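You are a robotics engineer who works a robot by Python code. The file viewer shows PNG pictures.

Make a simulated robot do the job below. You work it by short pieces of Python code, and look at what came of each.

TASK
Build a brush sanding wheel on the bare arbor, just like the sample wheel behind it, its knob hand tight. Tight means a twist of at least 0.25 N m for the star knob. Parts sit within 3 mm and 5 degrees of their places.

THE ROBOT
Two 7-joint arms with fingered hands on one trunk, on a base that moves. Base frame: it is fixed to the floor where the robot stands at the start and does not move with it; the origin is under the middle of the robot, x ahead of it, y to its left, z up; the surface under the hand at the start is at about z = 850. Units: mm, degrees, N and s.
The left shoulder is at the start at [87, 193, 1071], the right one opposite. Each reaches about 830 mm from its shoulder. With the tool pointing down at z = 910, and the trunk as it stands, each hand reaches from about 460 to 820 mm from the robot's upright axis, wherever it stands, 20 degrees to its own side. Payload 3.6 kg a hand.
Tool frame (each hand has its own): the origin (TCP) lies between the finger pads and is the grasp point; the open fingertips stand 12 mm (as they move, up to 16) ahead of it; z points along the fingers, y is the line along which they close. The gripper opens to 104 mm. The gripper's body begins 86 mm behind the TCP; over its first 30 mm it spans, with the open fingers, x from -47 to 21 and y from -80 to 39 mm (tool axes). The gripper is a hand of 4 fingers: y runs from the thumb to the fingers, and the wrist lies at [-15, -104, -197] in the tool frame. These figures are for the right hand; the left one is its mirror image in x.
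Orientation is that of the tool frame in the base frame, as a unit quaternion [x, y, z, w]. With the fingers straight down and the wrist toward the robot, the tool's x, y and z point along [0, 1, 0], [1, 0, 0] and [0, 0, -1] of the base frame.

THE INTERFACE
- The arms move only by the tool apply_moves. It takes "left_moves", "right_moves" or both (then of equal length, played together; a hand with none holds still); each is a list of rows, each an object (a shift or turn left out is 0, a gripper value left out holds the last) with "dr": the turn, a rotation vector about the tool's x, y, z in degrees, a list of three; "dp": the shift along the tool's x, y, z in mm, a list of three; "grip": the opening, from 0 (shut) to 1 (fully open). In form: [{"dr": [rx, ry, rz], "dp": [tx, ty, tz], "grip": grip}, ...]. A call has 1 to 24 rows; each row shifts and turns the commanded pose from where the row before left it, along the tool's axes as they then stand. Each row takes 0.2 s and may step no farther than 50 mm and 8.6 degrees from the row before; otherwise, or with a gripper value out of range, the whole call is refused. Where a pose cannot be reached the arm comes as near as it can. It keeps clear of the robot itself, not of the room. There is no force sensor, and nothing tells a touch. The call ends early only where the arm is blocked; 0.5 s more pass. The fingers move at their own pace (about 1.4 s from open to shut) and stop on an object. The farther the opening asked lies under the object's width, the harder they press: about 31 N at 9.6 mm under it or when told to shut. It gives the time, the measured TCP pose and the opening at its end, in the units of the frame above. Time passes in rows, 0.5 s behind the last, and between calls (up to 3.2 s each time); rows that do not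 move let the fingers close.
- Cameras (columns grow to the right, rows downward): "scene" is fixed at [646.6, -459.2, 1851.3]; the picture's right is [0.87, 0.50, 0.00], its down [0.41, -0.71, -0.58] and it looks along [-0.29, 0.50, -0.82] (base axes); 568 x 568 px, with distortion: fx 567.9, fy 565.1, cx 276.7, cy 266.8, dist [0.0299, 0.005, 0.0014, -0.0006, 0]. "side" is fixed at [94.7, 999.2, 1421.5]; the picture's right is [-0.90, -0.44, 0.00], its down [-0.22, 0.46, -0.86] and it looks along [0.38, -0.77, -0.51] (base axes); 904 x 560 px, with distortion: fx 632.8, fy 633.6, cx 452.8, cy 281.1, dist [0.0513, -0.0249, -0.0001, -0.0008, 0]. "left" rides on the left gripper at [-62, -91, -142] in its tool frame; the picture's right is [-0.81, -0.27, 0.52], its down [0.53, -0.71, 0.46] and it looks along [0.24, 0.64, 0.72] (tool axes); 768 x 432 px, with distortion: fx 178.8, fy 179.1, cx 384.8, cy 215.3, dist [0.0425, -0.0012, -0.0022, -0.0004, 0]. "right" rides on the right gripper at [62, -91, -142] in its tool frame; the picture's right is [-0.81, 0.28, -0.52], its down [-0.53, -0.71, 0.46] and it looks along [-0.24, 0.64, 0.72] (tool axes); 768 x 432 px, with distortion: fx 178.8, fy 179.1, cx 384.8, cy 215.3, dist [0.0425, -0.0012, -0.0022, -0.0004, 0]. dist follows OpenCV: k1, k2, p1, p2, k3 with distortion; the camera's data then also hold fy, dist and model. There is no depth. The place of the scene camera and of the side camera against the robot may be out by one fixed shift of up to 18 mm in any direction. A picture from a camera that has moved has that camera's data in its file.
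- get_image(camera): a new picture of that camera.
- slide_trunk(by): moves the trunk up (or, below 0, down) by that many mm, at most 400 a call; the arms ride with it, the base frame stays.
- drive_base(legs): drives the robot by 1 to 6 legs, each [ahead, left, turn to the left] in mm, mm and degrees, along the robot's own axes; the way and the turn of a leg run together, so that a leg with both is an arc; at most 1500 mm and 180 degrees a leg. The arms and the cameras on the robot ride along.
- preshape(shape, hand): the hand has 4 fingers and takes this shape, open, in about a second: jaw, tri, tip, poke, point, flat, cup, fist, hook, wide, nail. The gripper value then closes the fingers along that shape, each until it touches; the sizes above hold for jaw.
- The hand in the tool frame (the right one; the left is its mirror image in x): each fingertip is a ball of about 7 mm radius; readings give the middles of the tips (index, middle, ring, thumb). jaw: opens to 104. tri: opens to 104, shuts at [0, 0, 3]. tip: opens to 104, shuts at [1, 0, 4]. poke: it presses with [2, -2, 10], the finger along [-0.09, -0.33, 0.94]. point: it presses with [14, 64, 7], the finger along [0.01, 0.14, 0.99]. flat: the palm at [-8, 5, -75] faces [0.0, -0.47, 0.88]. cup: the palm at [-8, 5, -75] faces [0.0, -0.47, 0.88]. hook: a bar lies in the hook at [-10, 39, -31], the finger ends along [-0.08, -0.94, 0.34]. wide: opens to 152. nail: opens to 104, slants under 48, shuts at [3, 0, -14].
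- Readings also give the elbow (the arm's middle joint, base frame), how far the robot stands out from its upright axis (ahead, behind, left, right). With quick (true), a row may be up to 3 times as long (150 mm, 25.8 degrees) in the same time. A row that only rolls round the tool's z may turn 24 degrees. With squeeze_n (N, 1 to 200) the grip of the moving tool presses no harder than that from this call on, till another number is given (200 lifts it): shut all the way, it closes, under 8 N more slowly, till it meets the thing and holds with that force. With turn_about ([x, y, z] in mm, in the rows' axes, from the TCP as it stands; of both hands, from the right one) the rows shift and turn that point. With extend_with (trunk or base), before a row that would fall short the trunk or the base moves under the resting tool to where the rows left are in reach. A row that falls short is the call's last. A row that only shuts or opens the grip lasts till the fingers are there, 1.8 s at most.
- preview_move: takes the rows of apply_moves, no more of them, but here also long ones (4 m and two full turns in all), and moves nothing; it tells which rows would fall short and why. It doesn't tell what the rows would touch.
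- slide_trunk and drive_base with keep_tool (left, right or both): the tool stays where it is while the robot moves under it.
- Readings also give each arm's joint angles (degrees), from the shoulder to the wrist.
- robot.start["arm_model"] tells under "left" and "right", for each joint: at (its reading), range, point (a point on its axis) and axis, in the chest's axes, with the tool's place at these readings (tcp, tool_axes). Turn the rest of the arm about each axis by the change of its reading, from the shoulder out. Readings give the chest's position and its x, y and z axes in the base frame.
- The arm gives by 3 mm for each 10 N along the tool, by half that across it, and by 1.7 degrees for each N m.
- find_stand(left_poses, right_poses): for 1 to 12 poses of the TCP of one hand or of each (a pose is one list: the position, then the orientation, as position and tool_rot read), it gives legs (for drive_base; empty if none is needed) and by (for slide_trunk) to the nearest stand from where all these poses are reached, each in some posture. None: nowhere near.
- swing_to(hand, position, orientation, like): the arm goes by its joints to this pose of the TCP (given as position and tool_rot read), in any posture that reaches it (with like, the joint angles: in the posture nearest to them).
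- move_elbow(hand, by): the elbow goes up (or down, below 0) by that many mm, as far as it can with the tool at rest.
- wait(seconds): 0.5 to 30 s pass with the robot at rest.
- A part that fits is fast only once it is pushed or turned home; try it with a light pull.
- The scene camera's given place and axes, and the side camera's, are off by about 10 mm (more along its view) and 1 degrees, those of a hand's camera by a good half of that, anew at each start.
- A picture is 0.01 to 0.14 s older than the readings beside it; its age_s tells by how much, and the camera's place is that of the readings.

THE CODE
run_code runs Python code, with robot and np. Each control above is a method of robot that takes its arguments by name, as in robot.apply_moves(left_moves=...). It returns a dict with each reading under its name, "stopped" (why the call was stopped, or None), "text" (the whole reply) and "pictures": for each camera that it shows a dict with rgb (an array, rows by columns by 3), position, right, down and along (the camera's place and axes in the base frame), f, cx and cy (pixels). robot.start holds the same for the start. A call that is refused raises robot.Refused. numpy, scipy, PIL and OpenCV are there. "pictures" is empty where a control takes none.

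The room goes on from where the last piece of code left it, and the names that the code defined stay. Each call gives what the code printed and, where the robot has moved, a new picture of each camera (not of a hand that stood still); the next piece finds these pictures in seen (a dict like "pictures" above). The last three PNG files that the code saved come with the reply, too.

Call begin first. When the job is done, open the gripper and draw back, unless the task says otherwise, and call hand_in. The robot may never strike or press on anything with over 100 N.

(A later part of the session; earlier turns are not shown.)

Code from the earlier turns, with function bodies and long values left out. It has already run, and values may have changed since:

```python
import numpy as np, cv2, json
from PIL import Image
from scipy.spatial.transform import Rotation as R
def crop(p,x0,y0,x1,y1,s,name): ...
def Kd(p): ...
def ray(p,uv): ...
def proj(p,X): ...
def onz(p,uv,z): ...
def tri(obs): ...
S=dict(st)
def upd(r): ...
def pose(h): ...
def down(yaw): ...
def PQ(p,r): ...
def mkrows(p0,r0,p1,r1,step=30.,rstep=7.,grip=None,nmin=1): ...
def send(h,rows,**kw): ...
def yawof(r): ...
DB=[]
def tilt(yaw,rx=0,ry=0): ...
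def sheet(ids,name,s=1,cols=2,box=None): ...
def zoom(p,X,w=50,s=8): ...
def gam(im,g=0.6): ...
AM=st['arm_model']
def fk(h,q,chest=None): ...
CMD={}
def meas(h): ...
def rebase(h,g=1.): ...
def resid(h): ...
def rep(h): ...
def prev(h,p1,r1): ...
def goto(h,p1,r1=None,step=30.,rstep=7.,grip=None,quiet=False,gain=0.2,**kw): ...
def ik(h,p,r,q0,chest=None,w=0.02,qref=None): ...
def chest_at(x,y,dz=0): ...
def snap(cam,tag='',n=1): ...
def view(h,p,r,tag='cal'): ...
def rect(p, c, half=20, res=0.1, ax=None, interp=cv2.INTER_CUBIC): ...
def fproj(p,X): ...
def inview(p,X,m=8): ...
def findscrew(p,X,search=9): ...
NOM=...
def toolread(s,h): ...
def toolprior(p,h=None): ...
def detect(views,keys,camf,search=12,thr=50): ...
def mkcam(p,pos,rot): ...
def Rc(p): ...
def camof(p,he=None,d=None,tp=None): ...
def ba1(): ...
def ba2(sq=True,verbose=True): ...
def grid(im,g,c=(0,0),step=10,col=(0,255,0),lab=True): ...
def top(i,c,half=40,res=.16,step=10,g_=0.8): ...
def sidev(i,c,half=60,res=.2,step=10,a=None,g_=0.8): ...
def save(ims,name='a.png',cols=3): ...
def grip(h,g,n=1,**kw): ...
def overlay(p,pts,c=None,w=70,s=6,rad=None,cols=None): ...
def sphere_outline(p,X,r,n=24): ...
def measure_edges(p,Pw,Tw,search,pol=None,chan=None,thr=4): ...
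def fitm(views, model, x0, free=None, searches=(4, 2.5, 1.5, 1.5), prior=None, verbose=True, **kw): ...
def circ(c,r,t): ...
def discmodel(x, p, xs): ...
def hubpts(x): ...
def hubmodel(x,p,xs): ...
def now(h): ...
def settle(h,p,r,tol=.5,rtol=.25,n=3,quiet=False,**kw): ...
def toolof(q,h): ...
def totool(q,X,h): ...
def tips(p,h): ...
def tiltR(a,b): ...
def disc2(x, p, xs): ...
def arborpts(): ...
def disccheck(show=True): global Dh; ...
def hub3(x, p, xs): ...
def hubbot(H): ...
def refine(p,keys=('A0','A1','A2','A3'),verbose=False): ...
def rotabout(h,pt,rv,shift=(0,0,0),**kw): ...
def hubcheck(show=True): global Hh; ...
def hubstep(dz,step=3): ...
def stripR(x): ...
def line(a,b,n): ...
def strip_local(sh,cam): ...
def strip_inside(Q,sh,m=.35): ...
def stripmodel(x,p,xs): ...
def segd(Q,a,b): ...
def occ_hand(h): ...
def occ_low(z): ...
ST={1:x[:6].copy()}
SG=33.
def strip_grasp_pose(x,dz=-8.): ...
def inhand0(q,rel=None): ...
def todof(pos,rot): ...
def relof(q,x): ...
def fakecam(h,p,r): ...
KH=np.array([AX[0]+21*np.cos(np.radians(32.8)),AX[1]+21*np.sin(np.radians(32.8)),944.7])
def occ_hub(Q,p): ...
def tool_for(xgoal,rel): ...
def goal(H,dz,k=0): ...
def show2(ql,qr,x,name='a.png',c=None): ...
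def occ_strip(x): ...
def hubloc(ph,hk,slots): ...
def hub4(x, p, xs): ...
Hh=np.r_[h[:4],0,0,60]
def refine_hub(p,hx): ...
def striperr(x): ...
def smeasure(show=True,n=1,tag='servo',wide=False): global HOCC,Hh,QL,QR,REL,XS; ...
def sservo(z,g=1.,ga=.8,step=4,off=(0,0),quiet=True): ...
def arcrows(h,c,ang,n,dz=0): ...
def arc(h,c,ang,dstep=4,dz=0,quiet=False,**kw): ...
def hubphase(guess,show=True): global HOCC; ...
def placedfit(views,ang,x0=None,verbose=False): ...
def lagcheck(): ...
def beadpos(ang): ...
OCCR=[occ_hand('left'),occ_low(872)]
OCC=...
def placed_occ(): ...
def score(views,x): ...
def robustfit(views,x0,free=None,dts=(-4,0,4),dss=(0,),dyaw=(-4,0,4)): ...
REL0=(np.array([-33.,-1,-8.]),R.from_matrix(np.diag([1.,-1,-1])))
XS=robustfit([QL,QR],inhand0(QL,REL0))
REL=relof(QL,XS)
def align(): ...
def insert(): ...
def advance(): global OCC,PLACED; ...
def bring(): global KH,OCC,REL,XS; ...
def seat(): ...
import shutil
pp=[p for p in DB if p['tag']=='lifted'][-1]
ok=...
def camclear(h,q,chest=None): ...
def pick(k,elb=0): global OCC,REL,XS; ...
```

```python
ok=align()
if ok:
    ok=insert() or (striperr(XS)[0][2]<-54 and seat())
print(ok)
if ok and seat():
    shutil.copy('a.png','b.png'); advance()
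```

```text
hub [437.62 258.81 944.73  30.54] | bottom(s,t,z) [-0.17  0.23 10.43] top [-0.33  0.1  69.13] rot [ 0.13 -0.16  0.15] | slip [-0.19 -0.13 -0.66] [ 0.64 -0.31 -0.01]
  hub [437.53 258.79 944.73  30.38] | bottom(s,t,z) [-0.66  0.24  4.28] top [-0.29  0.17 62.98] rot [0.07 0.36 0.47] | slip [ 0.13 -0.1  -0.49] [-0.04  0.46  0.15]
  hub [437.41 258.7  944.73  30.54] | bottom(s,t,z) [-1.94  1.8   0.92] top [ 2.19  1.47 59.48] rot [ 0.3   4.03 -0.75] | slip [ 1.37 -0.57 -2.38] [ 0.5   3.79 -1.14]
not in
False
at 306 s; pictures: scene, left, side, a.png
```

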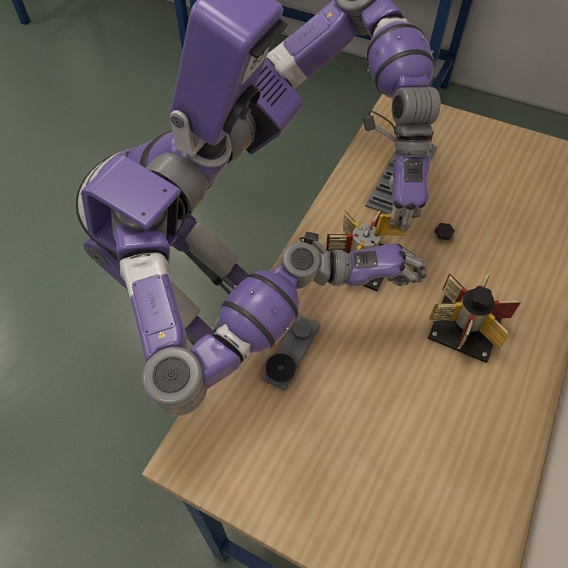

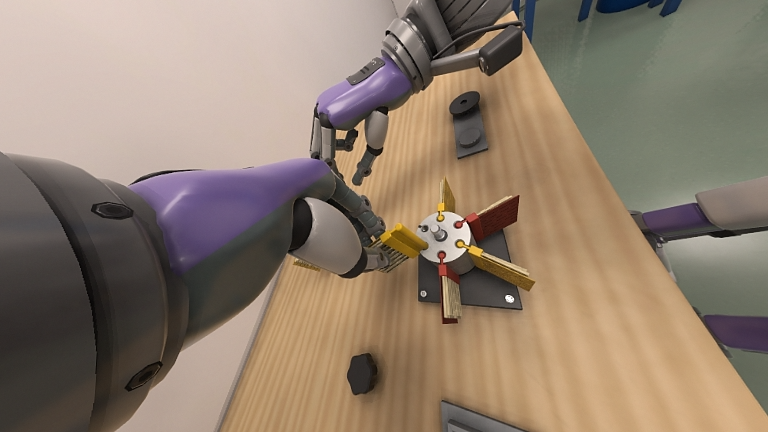

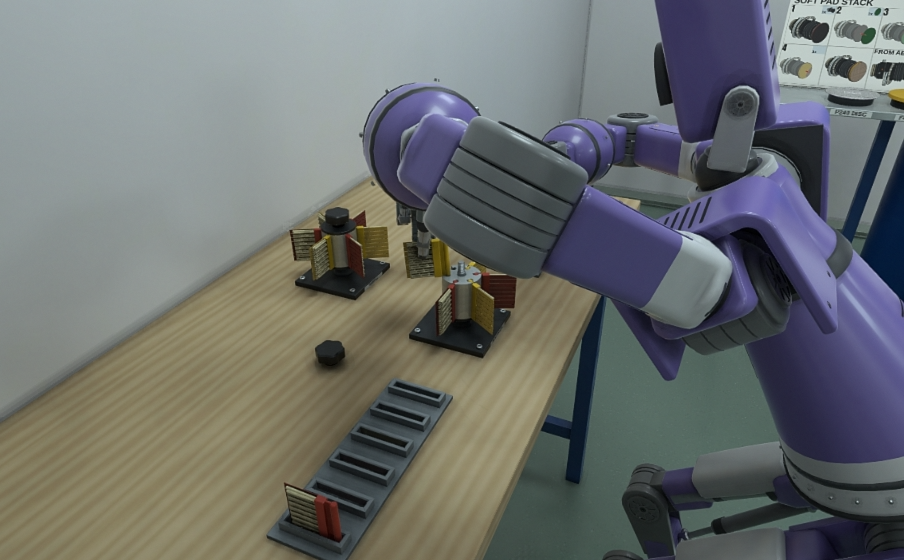

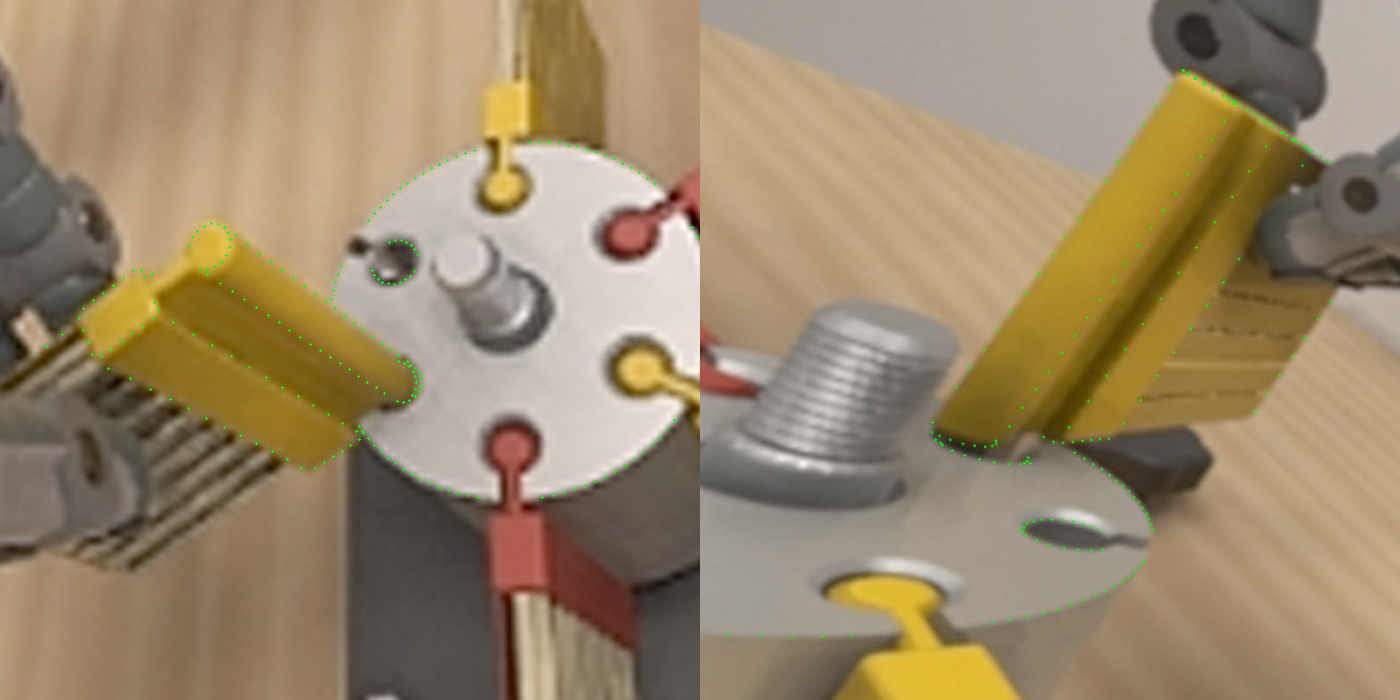

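```python
goto('left',CMD['left'][0]+[0,0,10],step=3,gain=0); smeasure()
def align():
    for z in(8,3,2.5,2.5,2.5,2.5,2.5,2.5):
        sservo(z,g=1 if z>5 else .7,ga=.9); b,t,a=smeasure()
        sc=score([QL,QR],XS); assert sc.min()>.42,sc
        if z<5 and abs(b[0])<.7 and abs(b[1])<.55 and abs(a[2])<1.6 and np.abs(a[:2]).max()<1.2: return True
    return False
def insert():
    b,t,a=striperr(XS)
    goto('left',CMD['left'][0]+[0,0,-3.5-b[2]],step=1.2,gain=0,quiet=True); b,t,a=smeasure()
    if b[2]>-1.5 or np.abs(a).max()>3: print('not in'); return False
    sservo(-10,g=.4,ga=.3,step=2); b,t,a=smeasure()
    if b[2]>-7: print('stuck'); return False
    sservo(-24,g=.6,ga=.5,step=3); b,t,a=smeasure()
    if b[2]>-20: print('stuck'); return False
    sservo(-42,g=.5,ga=.3,step=4); b,t,a=smeasure()
    if b[2]>-38: print('stuck'); return False
    sservo(-59,g=.3,ga=0,step=3,quiet=False); b,t,a=smeasure()
    return b[2]<-54
ok=align() and insert() and seat(); print(ok)
```

```text
L t 307.7 cmd [480.8 287.7 998.8] yaw -61.2 res [ 1.41  0.89 -0.34] [-0.04  0.17  0.03] gap 1.3 j [-4.2, 132.7, 50.1, 112.5, 129.0, -45.4, -14.7]
  hub [437.51 258.81 944.73  30.62] | bottom(s,t,z) [-0.76  2.68  4.93] top [-0.02  2.56 63.63] rot [ 0.11  0.72 -0.5 ] | slip [-1.12  0.09  2.18] [-0.37 -3.44  0.38]
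  hub [437.48 258.72 944.73  30.63] | bottom(s,t,z) [-0.1  -0.15  8.21] top [-0.04 -0.46 66.91] rot [ 0.3   0.06 -0.1 ] | slip [0.02 0.13 0.35] [ 0.2  -0.1  -0.16]
  hub [437.5  258.76 944.73  30.44] | bottom(s,t,z) [0.63 0.04 2.68] top [ 0.86  0.38 61.38] rot [-0.34  0.23  0.16] | slip [ 0.12 -0.   -0.21] [-0.13  0.11  0.15]
  hub [437.5  258.74 944.73  30.57] | bottom(s,t,z) [-0.18  0.23 -3.86] top [ 0.16  0.14 54.84] rot [ 0.08  0.34 -0.19] | slip [-0.12 -0.01  0.15] [ 0.42  0.17 -0.21]
  hub [437.57 258.84 944.73  30.22] | bottom(s,t,z) [-0.28  0.37 -9.13] top [ 0.8   0.73 49.56] rot [-0.35  1.06  0.32] | slip [ 0.11  0.06 -0.2 ] [-0.45  0.72  0.16]
  hub [437.63 258.82 944.73  30.36] | bottom(s,t,z) [ -0.05   0.31 -24.57] top [-0.33 -0.3  34.13] rot [ 0.6  -0.27  0.33] | slip [-0.24 -0.12  0.03] [ 0.47 -0.32  0.15]
  hub [437.8  258.85 944.73  29.82] | bottom(s,t,z) [  0.36  -0.02 -41.27] top [-0.84 -0.14 17.42] rot [ 0.11 -1.17  0.92] | slip [-0.1  -0.02  0.56] [ 0.01 -1.    0.07]
L t 316.2 cmd [481.99 285.51 934.98] yaw -60.9 res [ 2.92  1.39 -0.48] [ 0.03 -0.15  0.09] gap 1.3 j [-8.2, 133.6, 44.0, 117.6, 119.2, -34.1, -10.4]
  hub [437.85 258.83 944.73  29.66] | bottom(s,t,z) [  1.89  -2.33 -59.69] top [ 0.02 -0.34 -1.06] rot [-2.   -1.76  3.73] | slip [ 0.18  0.7  -0.34] [-2.14 -0.48  2.66]
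True
at 316 s; pictures: scene, left, side, a.png
```

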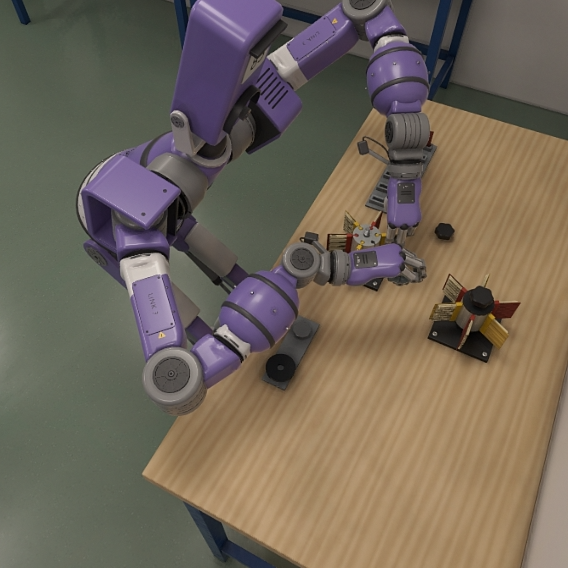

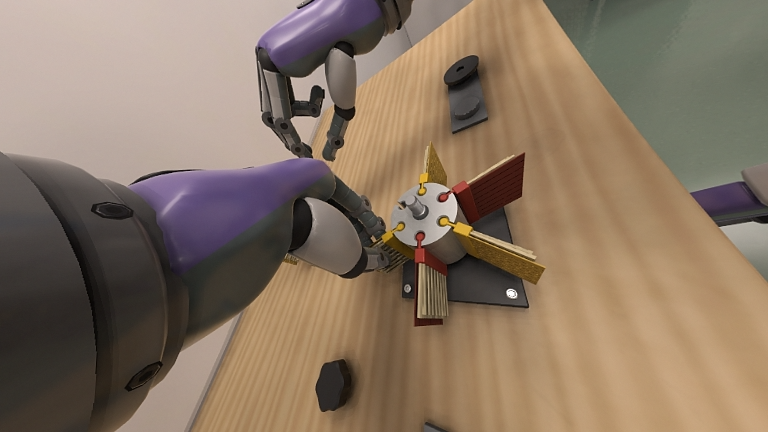

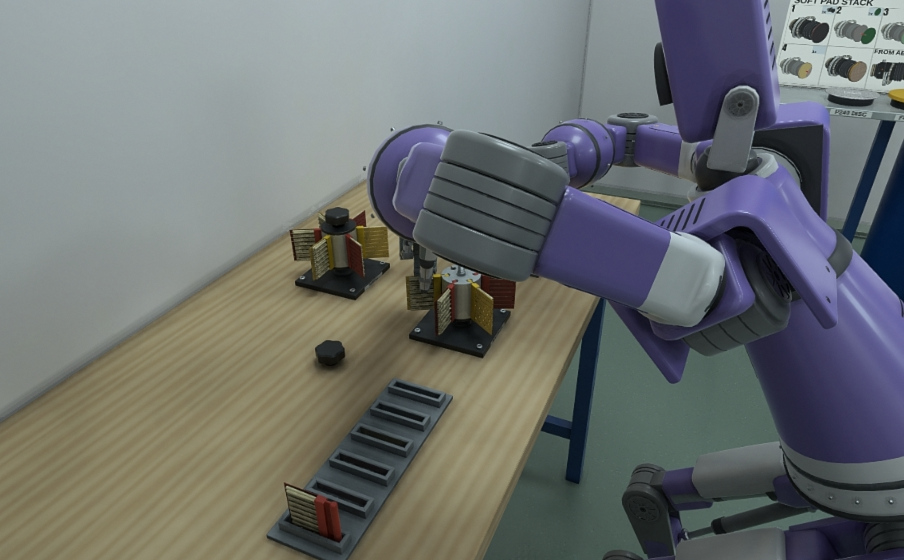

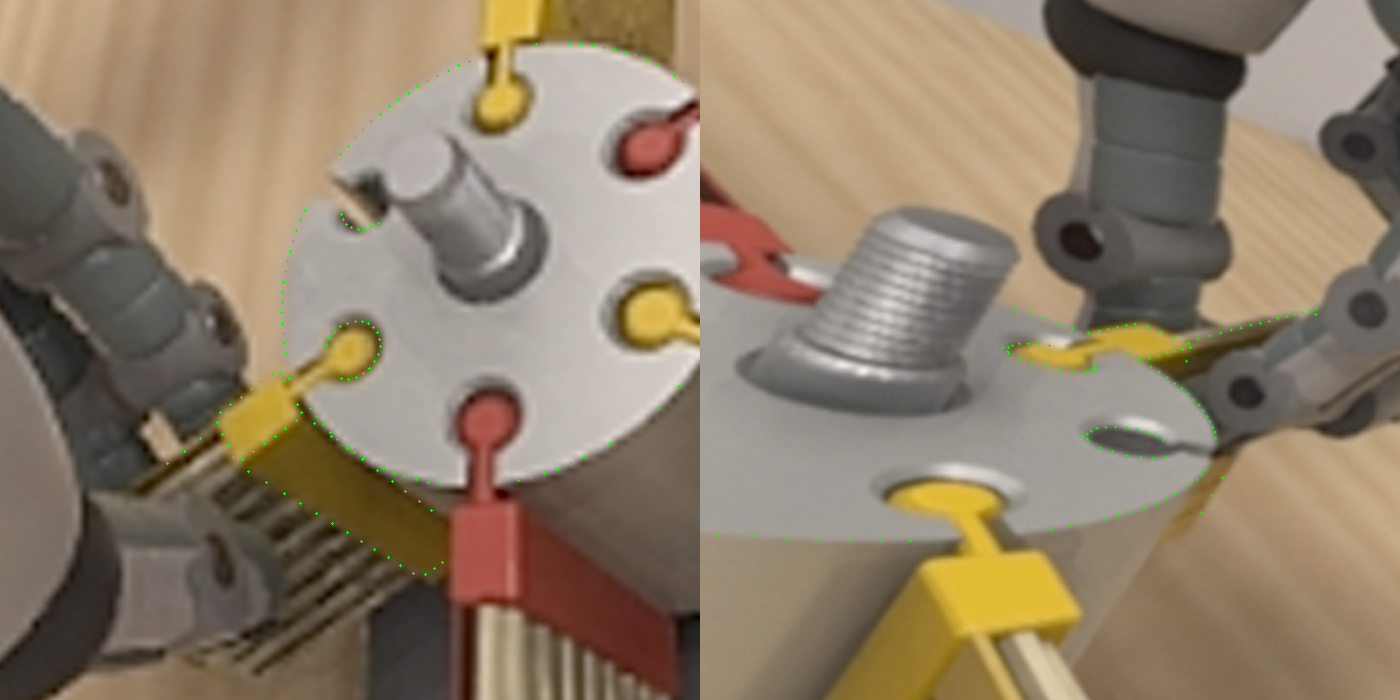

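```python
rebase('left',.5)
advance()
goto('left',[440,330,1000],down(-20),gain=0)
goto('left',[500,290,1000],down(-60),gain=0)
ql=refine(snap('left','wheel5',2)); qr=refine(snap('right','wheel5',2)); HOCC=[occ_hand('left')]
hx=fitm([ql,qr],hub4,Hh[:4],free=[0,1,3],searches=(2.5,1.5,1.2)); Hh[:4]=hx
def radial(im,g,c,ph):
    im=im.copy(); res=g[1]-g[0]; n=len(g)
    for k in range(6):
        a=np.radians(ph+60*k)
        for r in np.arange(21,84,3):
            cv2.circle(im,(int(round((n-1)/2+r*np.cos(a)/res)),int(round((n-1)/2-r*np.sin(a)/res))),1,(0,255,0),-1)
    return im
im,g=rect(ql,[Hh[0],Hh[1],943.8],90,.18); Image.fromarray(radial(gam(im,.8),g,Hh,Hh[3])).save('b.png')
save([overlay(ql,hub4(hx,ql,hx)[0],c=hx[:3],w=35,s=10),cv2.resize(overlay(qr,hub4(hx,qr,hx)[0],c=KH,w=70,s=5),(700,700))])
```

```text
L t 321.3 cmd [429.66 311.69 934.75] yaw 7.4 res [1.47 1.59 1.69] [ 0.02 -0.02 -0.15] gap 0.5 j [-4.0, 138.2, 52.1, 140.1, 76.9, -69.5, 102.1]
fit [437.49 258.59 944.73  90.94] | px [(227, 96, 0.19), (228, 77, 0.12)]
hub [437.5  258.59 944.73  90.96] strip [437.93 278.77 943.79 100.13  -1.57  -1.09] yaw-slot 9.2
hub [438.07 257.22 944.73  93.87] strip [436.71 276.39 945.24  94.05  -0.09  -0.45] yaw-slot 0.2
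gap 19.4 tips [[-9.1, 16.4, 3.6], [8.7, 17.3, 3.8], [25.0, -6.0, -55.6], [0.3, -17.8, 2.9]]
L t 324.9 cmd [432.48 312.22 964.75] yaw 2.4 res [2.21 0.18 1.99] [0.01 0.1  0.01] gap 20.0 j [0.1, 135.6, 53.5, 137.8, 82.7, -67.6, 91.4]
hub [437.65 258.6  944.73  90.9 ] strip [436.91 279.49 943.71  91.05  -0.83   0.02] yaw-slot 0.1
[1, 2, 3, 4, 5] [437.65 258.6  944.73  30.9    0.     0.    60.  ]
L t 326.4 cmd [ 440.  330. 1000.] yaw -20.0 res [2.99 0.32 2.65] [ 0.11 -0.06 -0.12] gap 20.0 j [1.5, 121.3, 55.6, 132.9, 92.0, -59.8, 53.0]
L t 328.0 cmd [ 500.  290. 1000.] yaw -60.0 res [1.36 0.45 2.88] [ 0.16  0.39 -0.33] gap 20.0 j [-17.1, 129.2, 65.8, 108.2, 120.5, -53.2, -10.2]
fit [437.55 258.74 944.73  30.87] | px [(235, 109, 0.21), (236, 77, 0.15)]
at 328 s; pictures: scene, left, side, b.png, a.png
```

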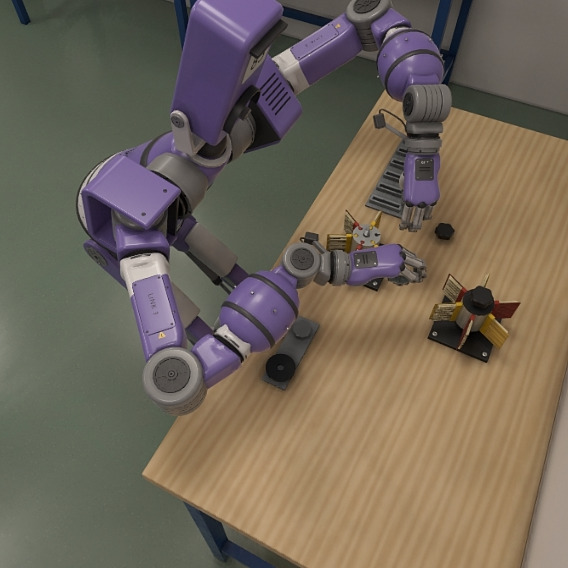

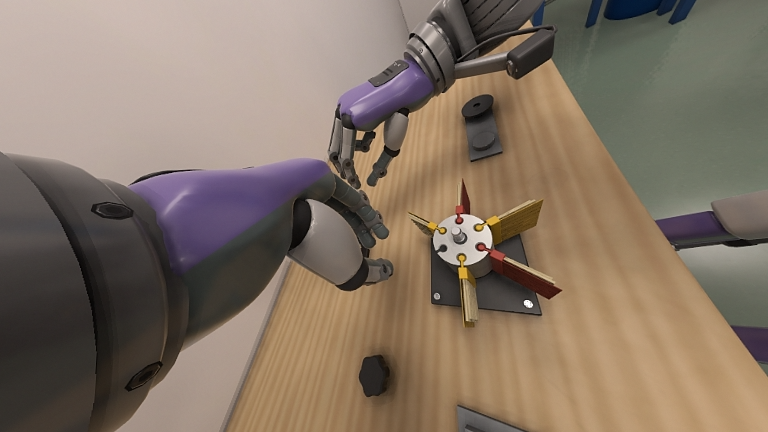

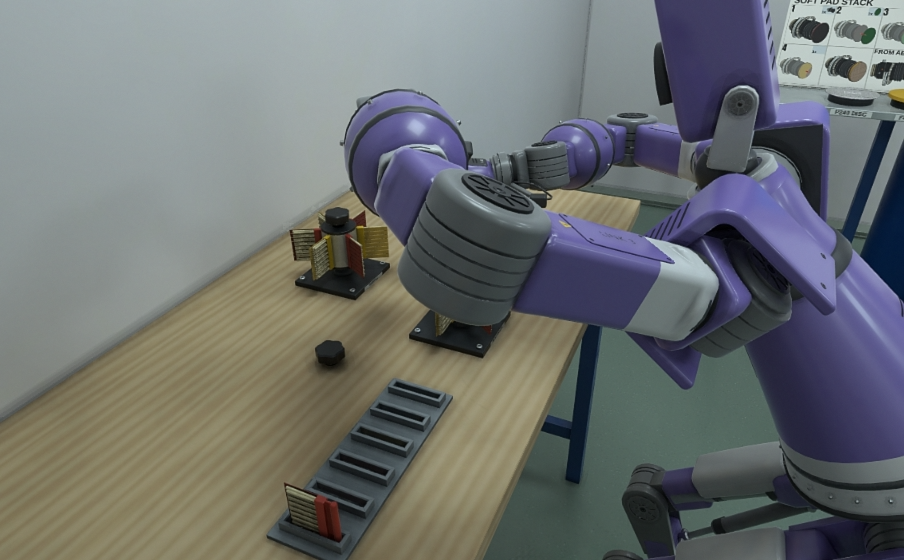

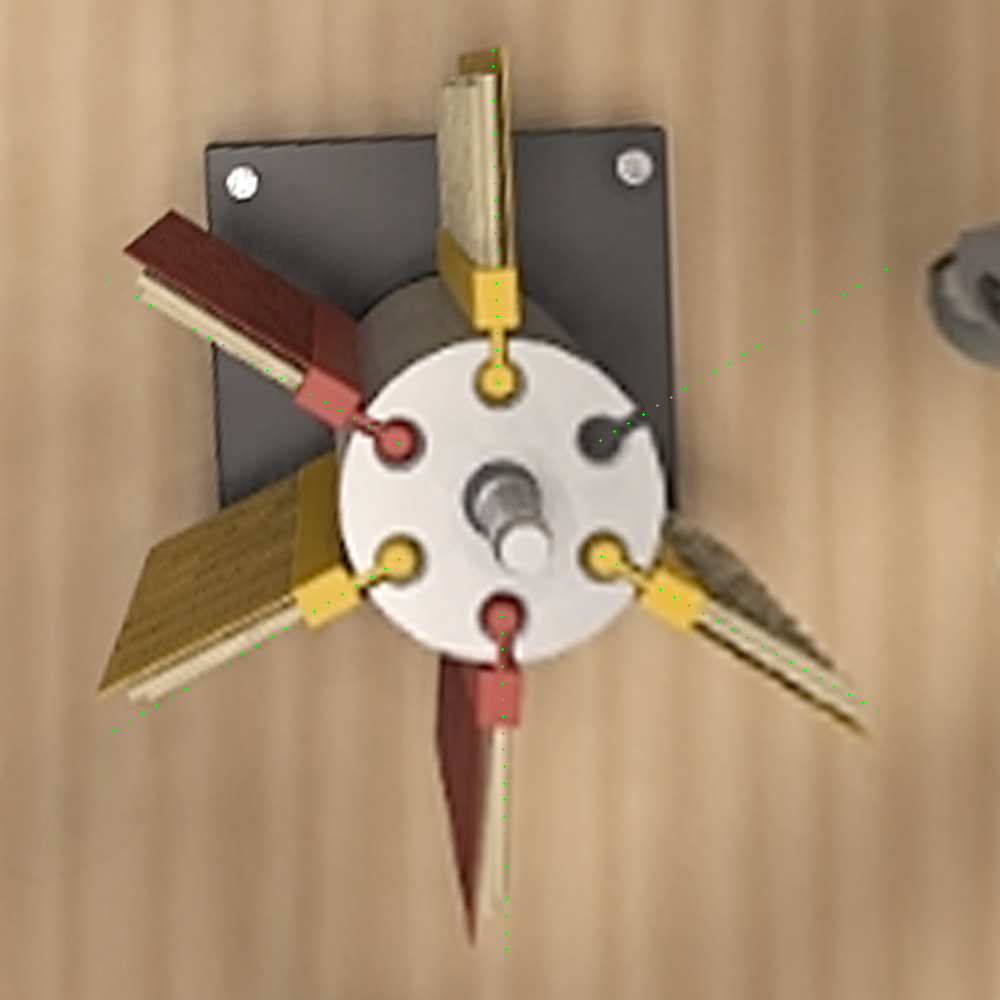

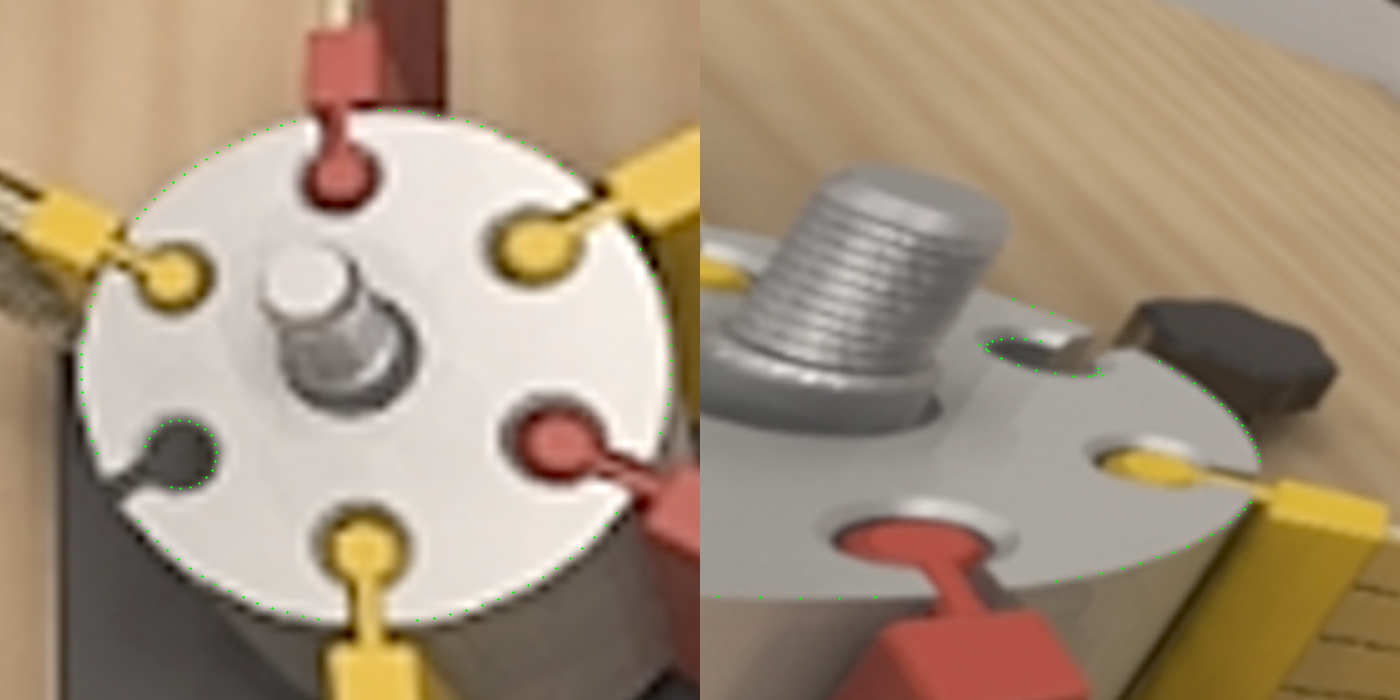

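```python
rebase('left',.6)
_fitm=fitm
def smeasure(show=True,n=1,tag='servo',wide=False):
    global XS,Hh,HOCC,REL,QL,QR
    pl=snap('left',tag,n);pr=snap('right',tag,n); ql=refine(pl);qr=refine(pr)
    x0=inhand0(ql,REL); HOCC=[occ_hand('left'),occ_strip(x0)]
    hx=fitm([ql,qr],hub4,Hh[:4],free=[0,1],searches=(2,1.2),verbose=False); Hh[:4]=hx
    ql=refine_hub(pl,hx);qr=refine_hub(pr,hx)
    x0=inhand0(ql,REL)
    XS=fitm([ql,qr],stripmodel,x0,searches=(5,3.5,2.5,1.5,1.2) if wide else (3,2,1.2),verbose=False,prior=lambda y:(y-x0)*np.array([.1,.1,.1,.2,.2,.2]))
    rel=relof(ql,XS); b,t,a=striperr(XS)
    print('  hub',Hh[:4],'| bottom(s,t,z)',b,'top',t,'rot',a,'| slip',rel[0]-REL[0],(REL[1].inv()*rel[1]).as_rotvec(degrees=True))
    REL=rel; QL,QR=ql,qr
    if show:
        c=KH+[0,0,np.clip(b[2]+15,0,25)]
        save([overlay(ql,np.vstack([stripmodel(XS,ql,XS)[0],hub4(hx,ql,hx)[0]]),c=c,w=50,s=7),cv2.resize(overlay(qr,np.vstack([stripmodel(XS,qr,XS)[0],hub4(hx,qr,hx)[0]]),c=c,w=90,s=4),(700,700),interpolation=cv2.INTER_AREA)])
    return b,t,a
pick(6,elb=45)
rebase('left',.3)
bring()
```

```text
[34.3, 101.6, 4.4, 85.7, 136.6, -83.7, -73.6] [119.0, 679.5, 1130.1]
seen off [0.97 0.19] tcp err [ 1.39  0.58 -1.21] gap 20.0 [153.2, 671.8, 1148.2] (np.float64(62.74476766333869), np.float64(122.42355573656964))
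tcp err [-0.64  0.93 -0.83]
gap 3.1 tips [[-9.1, 7.3, 3.9], [8.0, 7.4, 4.2], [24.9, -6.6, -60.0], [0.2, -10.7, 2.0]]
L t 344.2 cmd [ 460.  440. 1030.] yaw -62.0 res [ 1.77 -1.39 -0.69] [0.25 0.12 0.02] gap 2.0 j [20.0, 120.7, 22.1, 106.0, 144.9, -58.7, -44.7]
  scores [0.82 0.82 0.82 0.82 0.82] final [0.82]
rel [-32.35   0.28  -8.02] [ 1.74  1.11 -0.84] [[-8.6, 7.0, 4.4], [7.9, 6.2, 3.8], [25.0, -4.0, -65.9], [-0.1, -9.8, 2.9]]
L t 346.7 cmd [ 483.44  285.64 1014.78] yaw -60.0 res [ 1.01  0.9  -0.79] [0.04 0.   0.07] gap 2.0 j [-0.8, 133.4, 45.5, 112.1, 135.2, -41.7, -18.2]
  hub [437.5  258.64 944.73  30.87] | bottom(s,t,z) [ 1.1   0.79 19.88] top [ 1.1   0.43 78.57] rot [ 0.35 -0.   -0.25] | slip [-0.2  -0.4  -0.56] [ 0.31  0.03 -0.34]
[0.74 0.6 ]
at 347 s; pictures: scene, left, side, b.png, a.png
```

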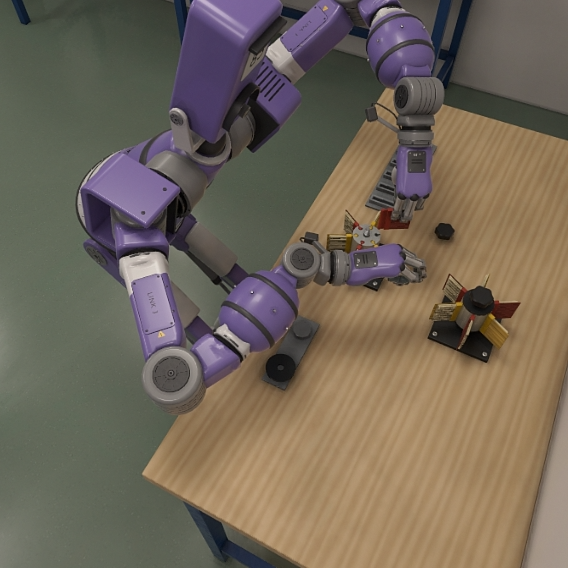

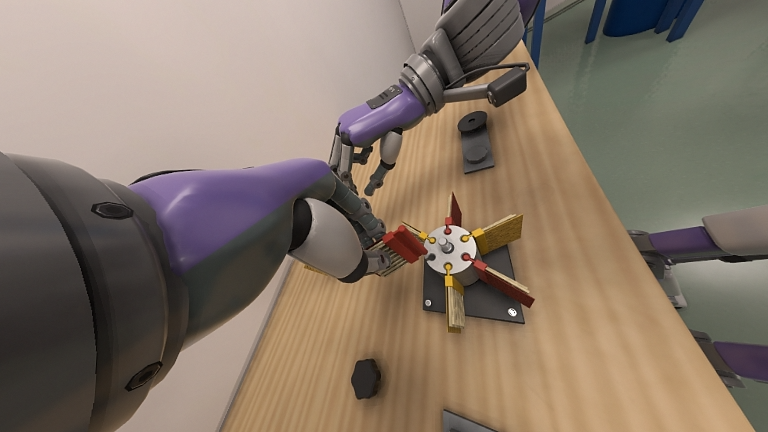

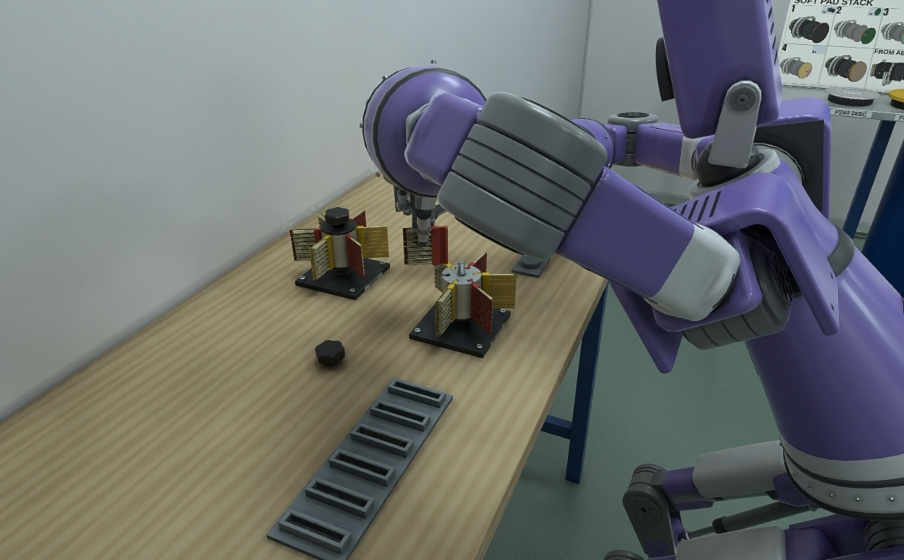

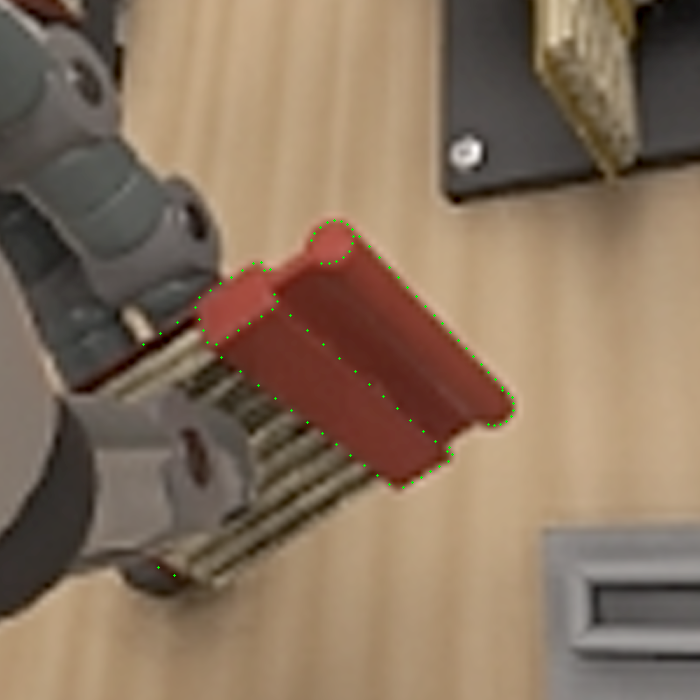

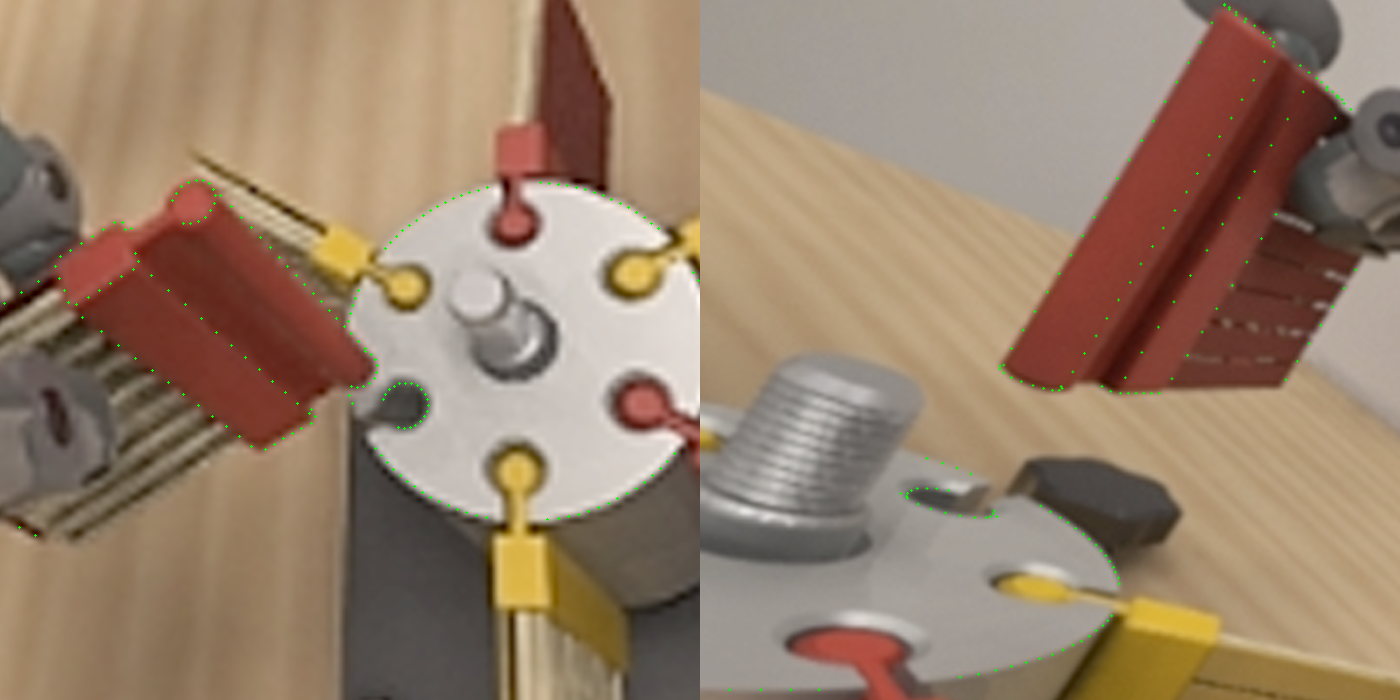

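```python
ok=align() and insert() and seat(); print(ok)
```

```text
hub [437.52 258.71 944.73  30.87] | bottom(s,t,z) [-0.71 -0.35  8.43] top [-0.69 -0.66 67.13] rot [ 0.3   0.02 -0.17] | slip [ 0.   -0.12 -0.66] [0.08 0.05 0.06]
  hub [437.51 258.68 944.73  30.87] | bottom(s,t,z) [ 0.81 -0.66  4.32] top [ 0.96 -0.41 63.02] rot [-0.24  0.15  0.33] | slip [-0.   -0.04  0.1 ] [-0.06  0.06 -0.05]
  hub [437.52 258.66 944.73  30.87] | bottom(s,t,z) [0.73 0.62 1.53] top [ 1.05 -0.31 60.22] rot [ 0.91  0.31 -0.61] | slip [ 0.63  0.14 -0.09] [ 1.15  0.15 -0.34]
  hub [437.6  258.67 944.73  30.87] | bottom(s,t,z) [-0.01  1.57  2.87] top [-0.23  1.02 61.56] rot [ 0.54 -0.21 -0.2 ] | slip [0.1  0.14 0.24] [ 0.17 -0.01 -0.14]
  hub [437.53 258.67 944.73  30.87] | bottom(s,t,z) [ 1.1  -0.41  1.75] top [ 0.8  -0.49 60.45] rot [ 0.07 -0.29  0.35] | slip [-0.04  0.01 -0.1 ] [ 0.06 -0.04  0.05]
  hub [437.52 258.71 944.73  30.87] | bottom(s,t,z) [-0.74 -0.09  2.95] top [-0.19  0.03 61.64] rot [-0.12  0.54 -0.07] | slip [ 0.08 -0.21 -0.29] [-0.22  0.23  0.06]
  hub [437.56 258.68 944.73  30.87] | bottom(s,t,z) [-0.65  2.06  2.67] top [ 0.51  2.12 61.36] rot [-0.08  1.13 -1.86] | slip [ 0.42 -1.1  -0.79] [ 0.07  1.12 -1.7 ]
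  hub [437.58 258.74 944.73  30.87] | bottom(s,t,z) [-1.29  0.57  3.39] top [-0.72  0.48 62.08] rot [ 0.09  0.56 -0.9 ] | slip [ 0.26 -0.33 -0.31] [ 0.2   0.45 -0.61]
False
at 351 s; pictures: scene, left, side, a.png
```

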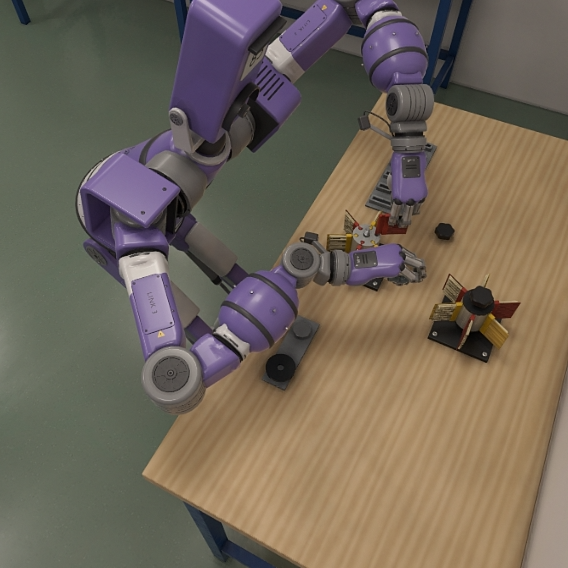

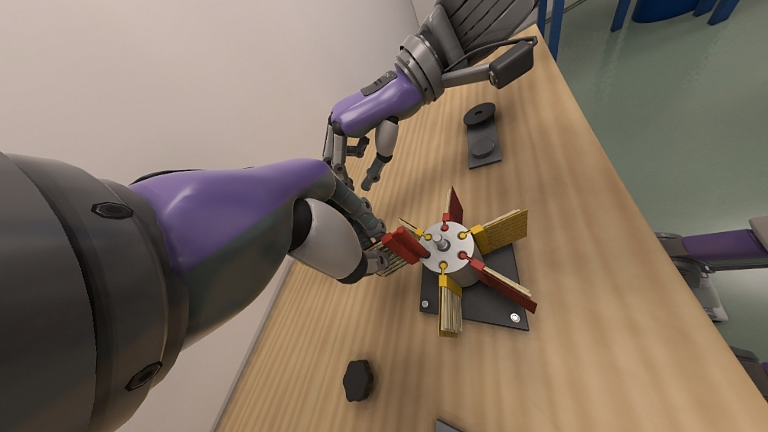

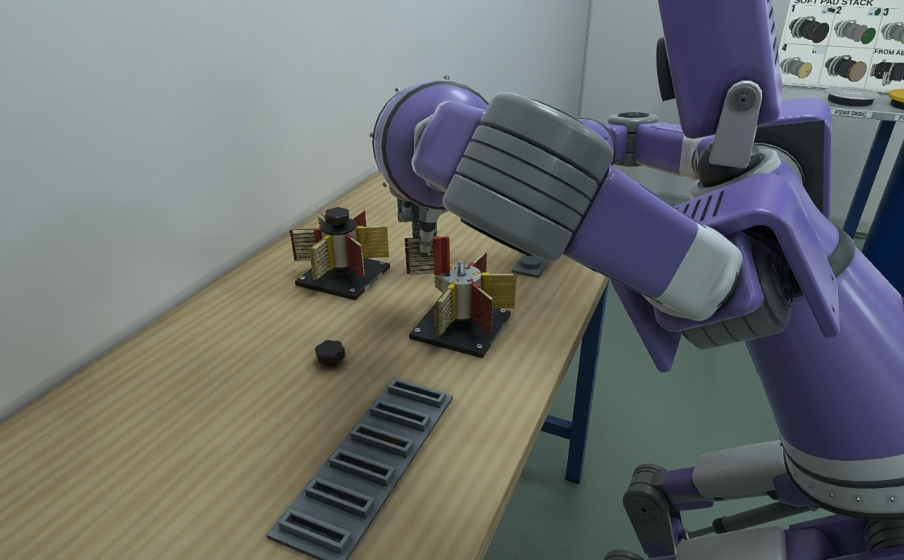

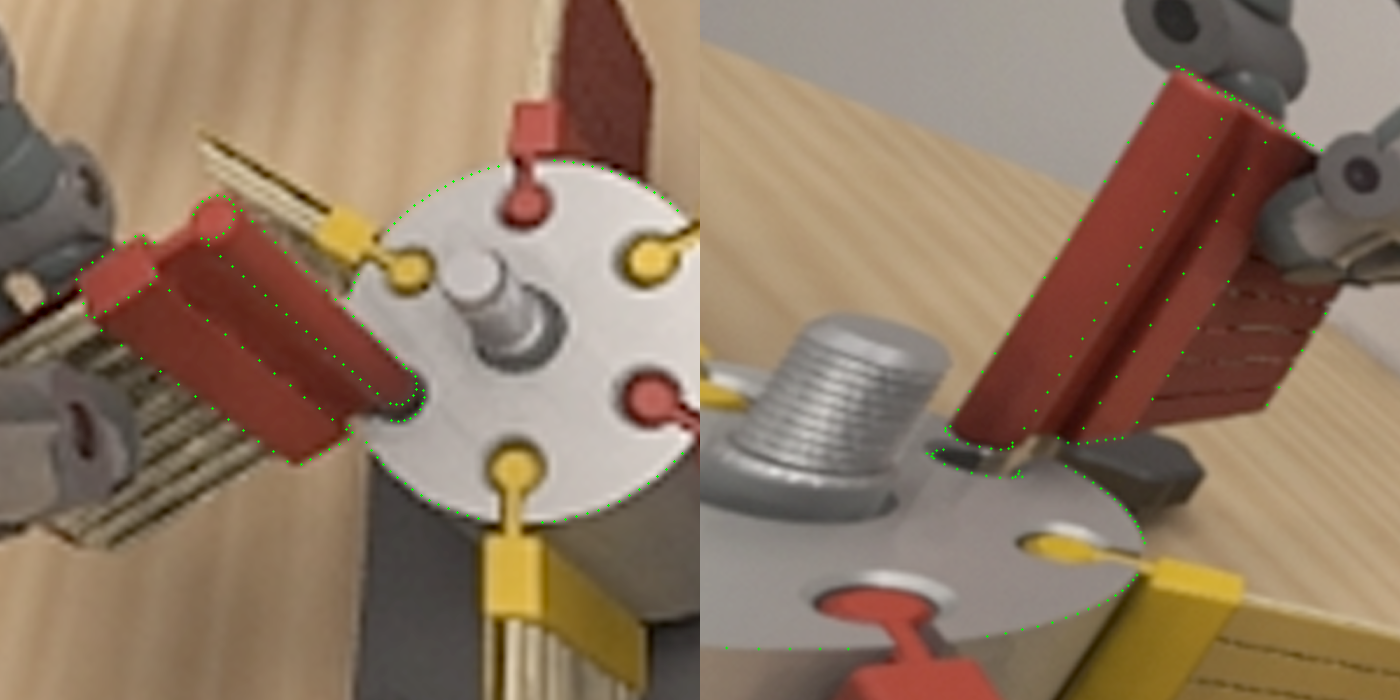

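```python
def align2():
    for i in range(10):
        sservo(2.5,g=.4,ga=.3); b,t,a=smeasure()
        sc=score([QL,QR],XS); assert sc.min()>.42,sc
        if abs(b[0])<.7 and abs(b[1])<.55 and abs(a[2])<1.6 and np.abs(a[:2]).max()<1.2: return True
    return False
ok=align2() and insert() and seat(); print(ok)
```

```text
hub [437.58 258.62 944.73  30.87] | bottom(s,t,z) [-1.02  0.47  2.2 ] top [-0.55  0.31 60.9 ] rot [ 0.16  0.47 -0.52] | slip [0.01 0.13 0.37] [ 0.   -0.01 -0.07]
  hub [437.61 258.62 944.73  30.87] | bottom(s,t,z) [-0.99  0.43  2.2 ] top [-0.45  0.31 60.9 ] rot [ 0.11  0.53 -0.49] | slip [-0.01 -0.02  0.01] [-0.07 -0.02 -0.05]
  hub [437.62 258.72 944.73  30.87] | bottom(s,t,z) [-0.43  0.03  3.04] top [-0.5  -0.04 61.74] rot [ 0.07 -0.07  0.1 ] | slip [-0.13 -0.13 -0.38] [-0.   -0.11  0.08]
  hub [437.46 258.72 944.73  30.87] | bottom(s,t,z) [-0.93  0.5  -3.41] top [-0.98  0.42 55.29] rot [ 0.08 -0.04  0.05] | slip [0.12 0.16 0.33] [0.03 0.06 0.01]
  hub [437.49 258.89 944.73  30.87] | bottom(s,t,z) [-0.5   0.72 -9.47] top [ 0.14  0.67 49.23] rot [ 0.05  0.62 -0.44] | slip [-0.01 -0.32 -0.55] [-0.01  0.63 -0.46]
  hub [437.66 259.01 944.73  30.87] | bottom(s,t,z) [ -0.65   0.18 -24.34] top [ 0.1  -0.42 34.36] rot [ 0.58  0.73 -0.94] | slip [ 0.16 -0.12  0.14] [ 0.49  0.12 -0.57]
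  hub [437.9  259.43 944.73  30.87] | bottom(s,t,z) [ -0.49   0.07 -41.26] top [ 0.43  0.51 17.43] rot [-0.42  0.9   0.52] | slip [-0.19  0.31 -0.6 ] [-0.95  0.7   1.02]
L t 359.2 cmd [482.87 284.54 934.39] yaw -56.8 res [1.69 1.51 0.42] [-0.29 -0.08  0.32] gap 2.8 j [-2.8, 135.3, 34.3, 121.1, 120.6, -22.5, -8.3]
  hub [438.07 259.25 944.73  30.87] | bottom(s,t,z) [  1.01  -3.5  -58.73] top [-0.05 -0.75 -0.1 ] rot [-2.73 -0.93  4.6 ] | slip [-0.72  0.9   0.7 ] [-1.9  -1.94  4.01]
True
at 359 s; pictures: scene, left, side, a.png
```

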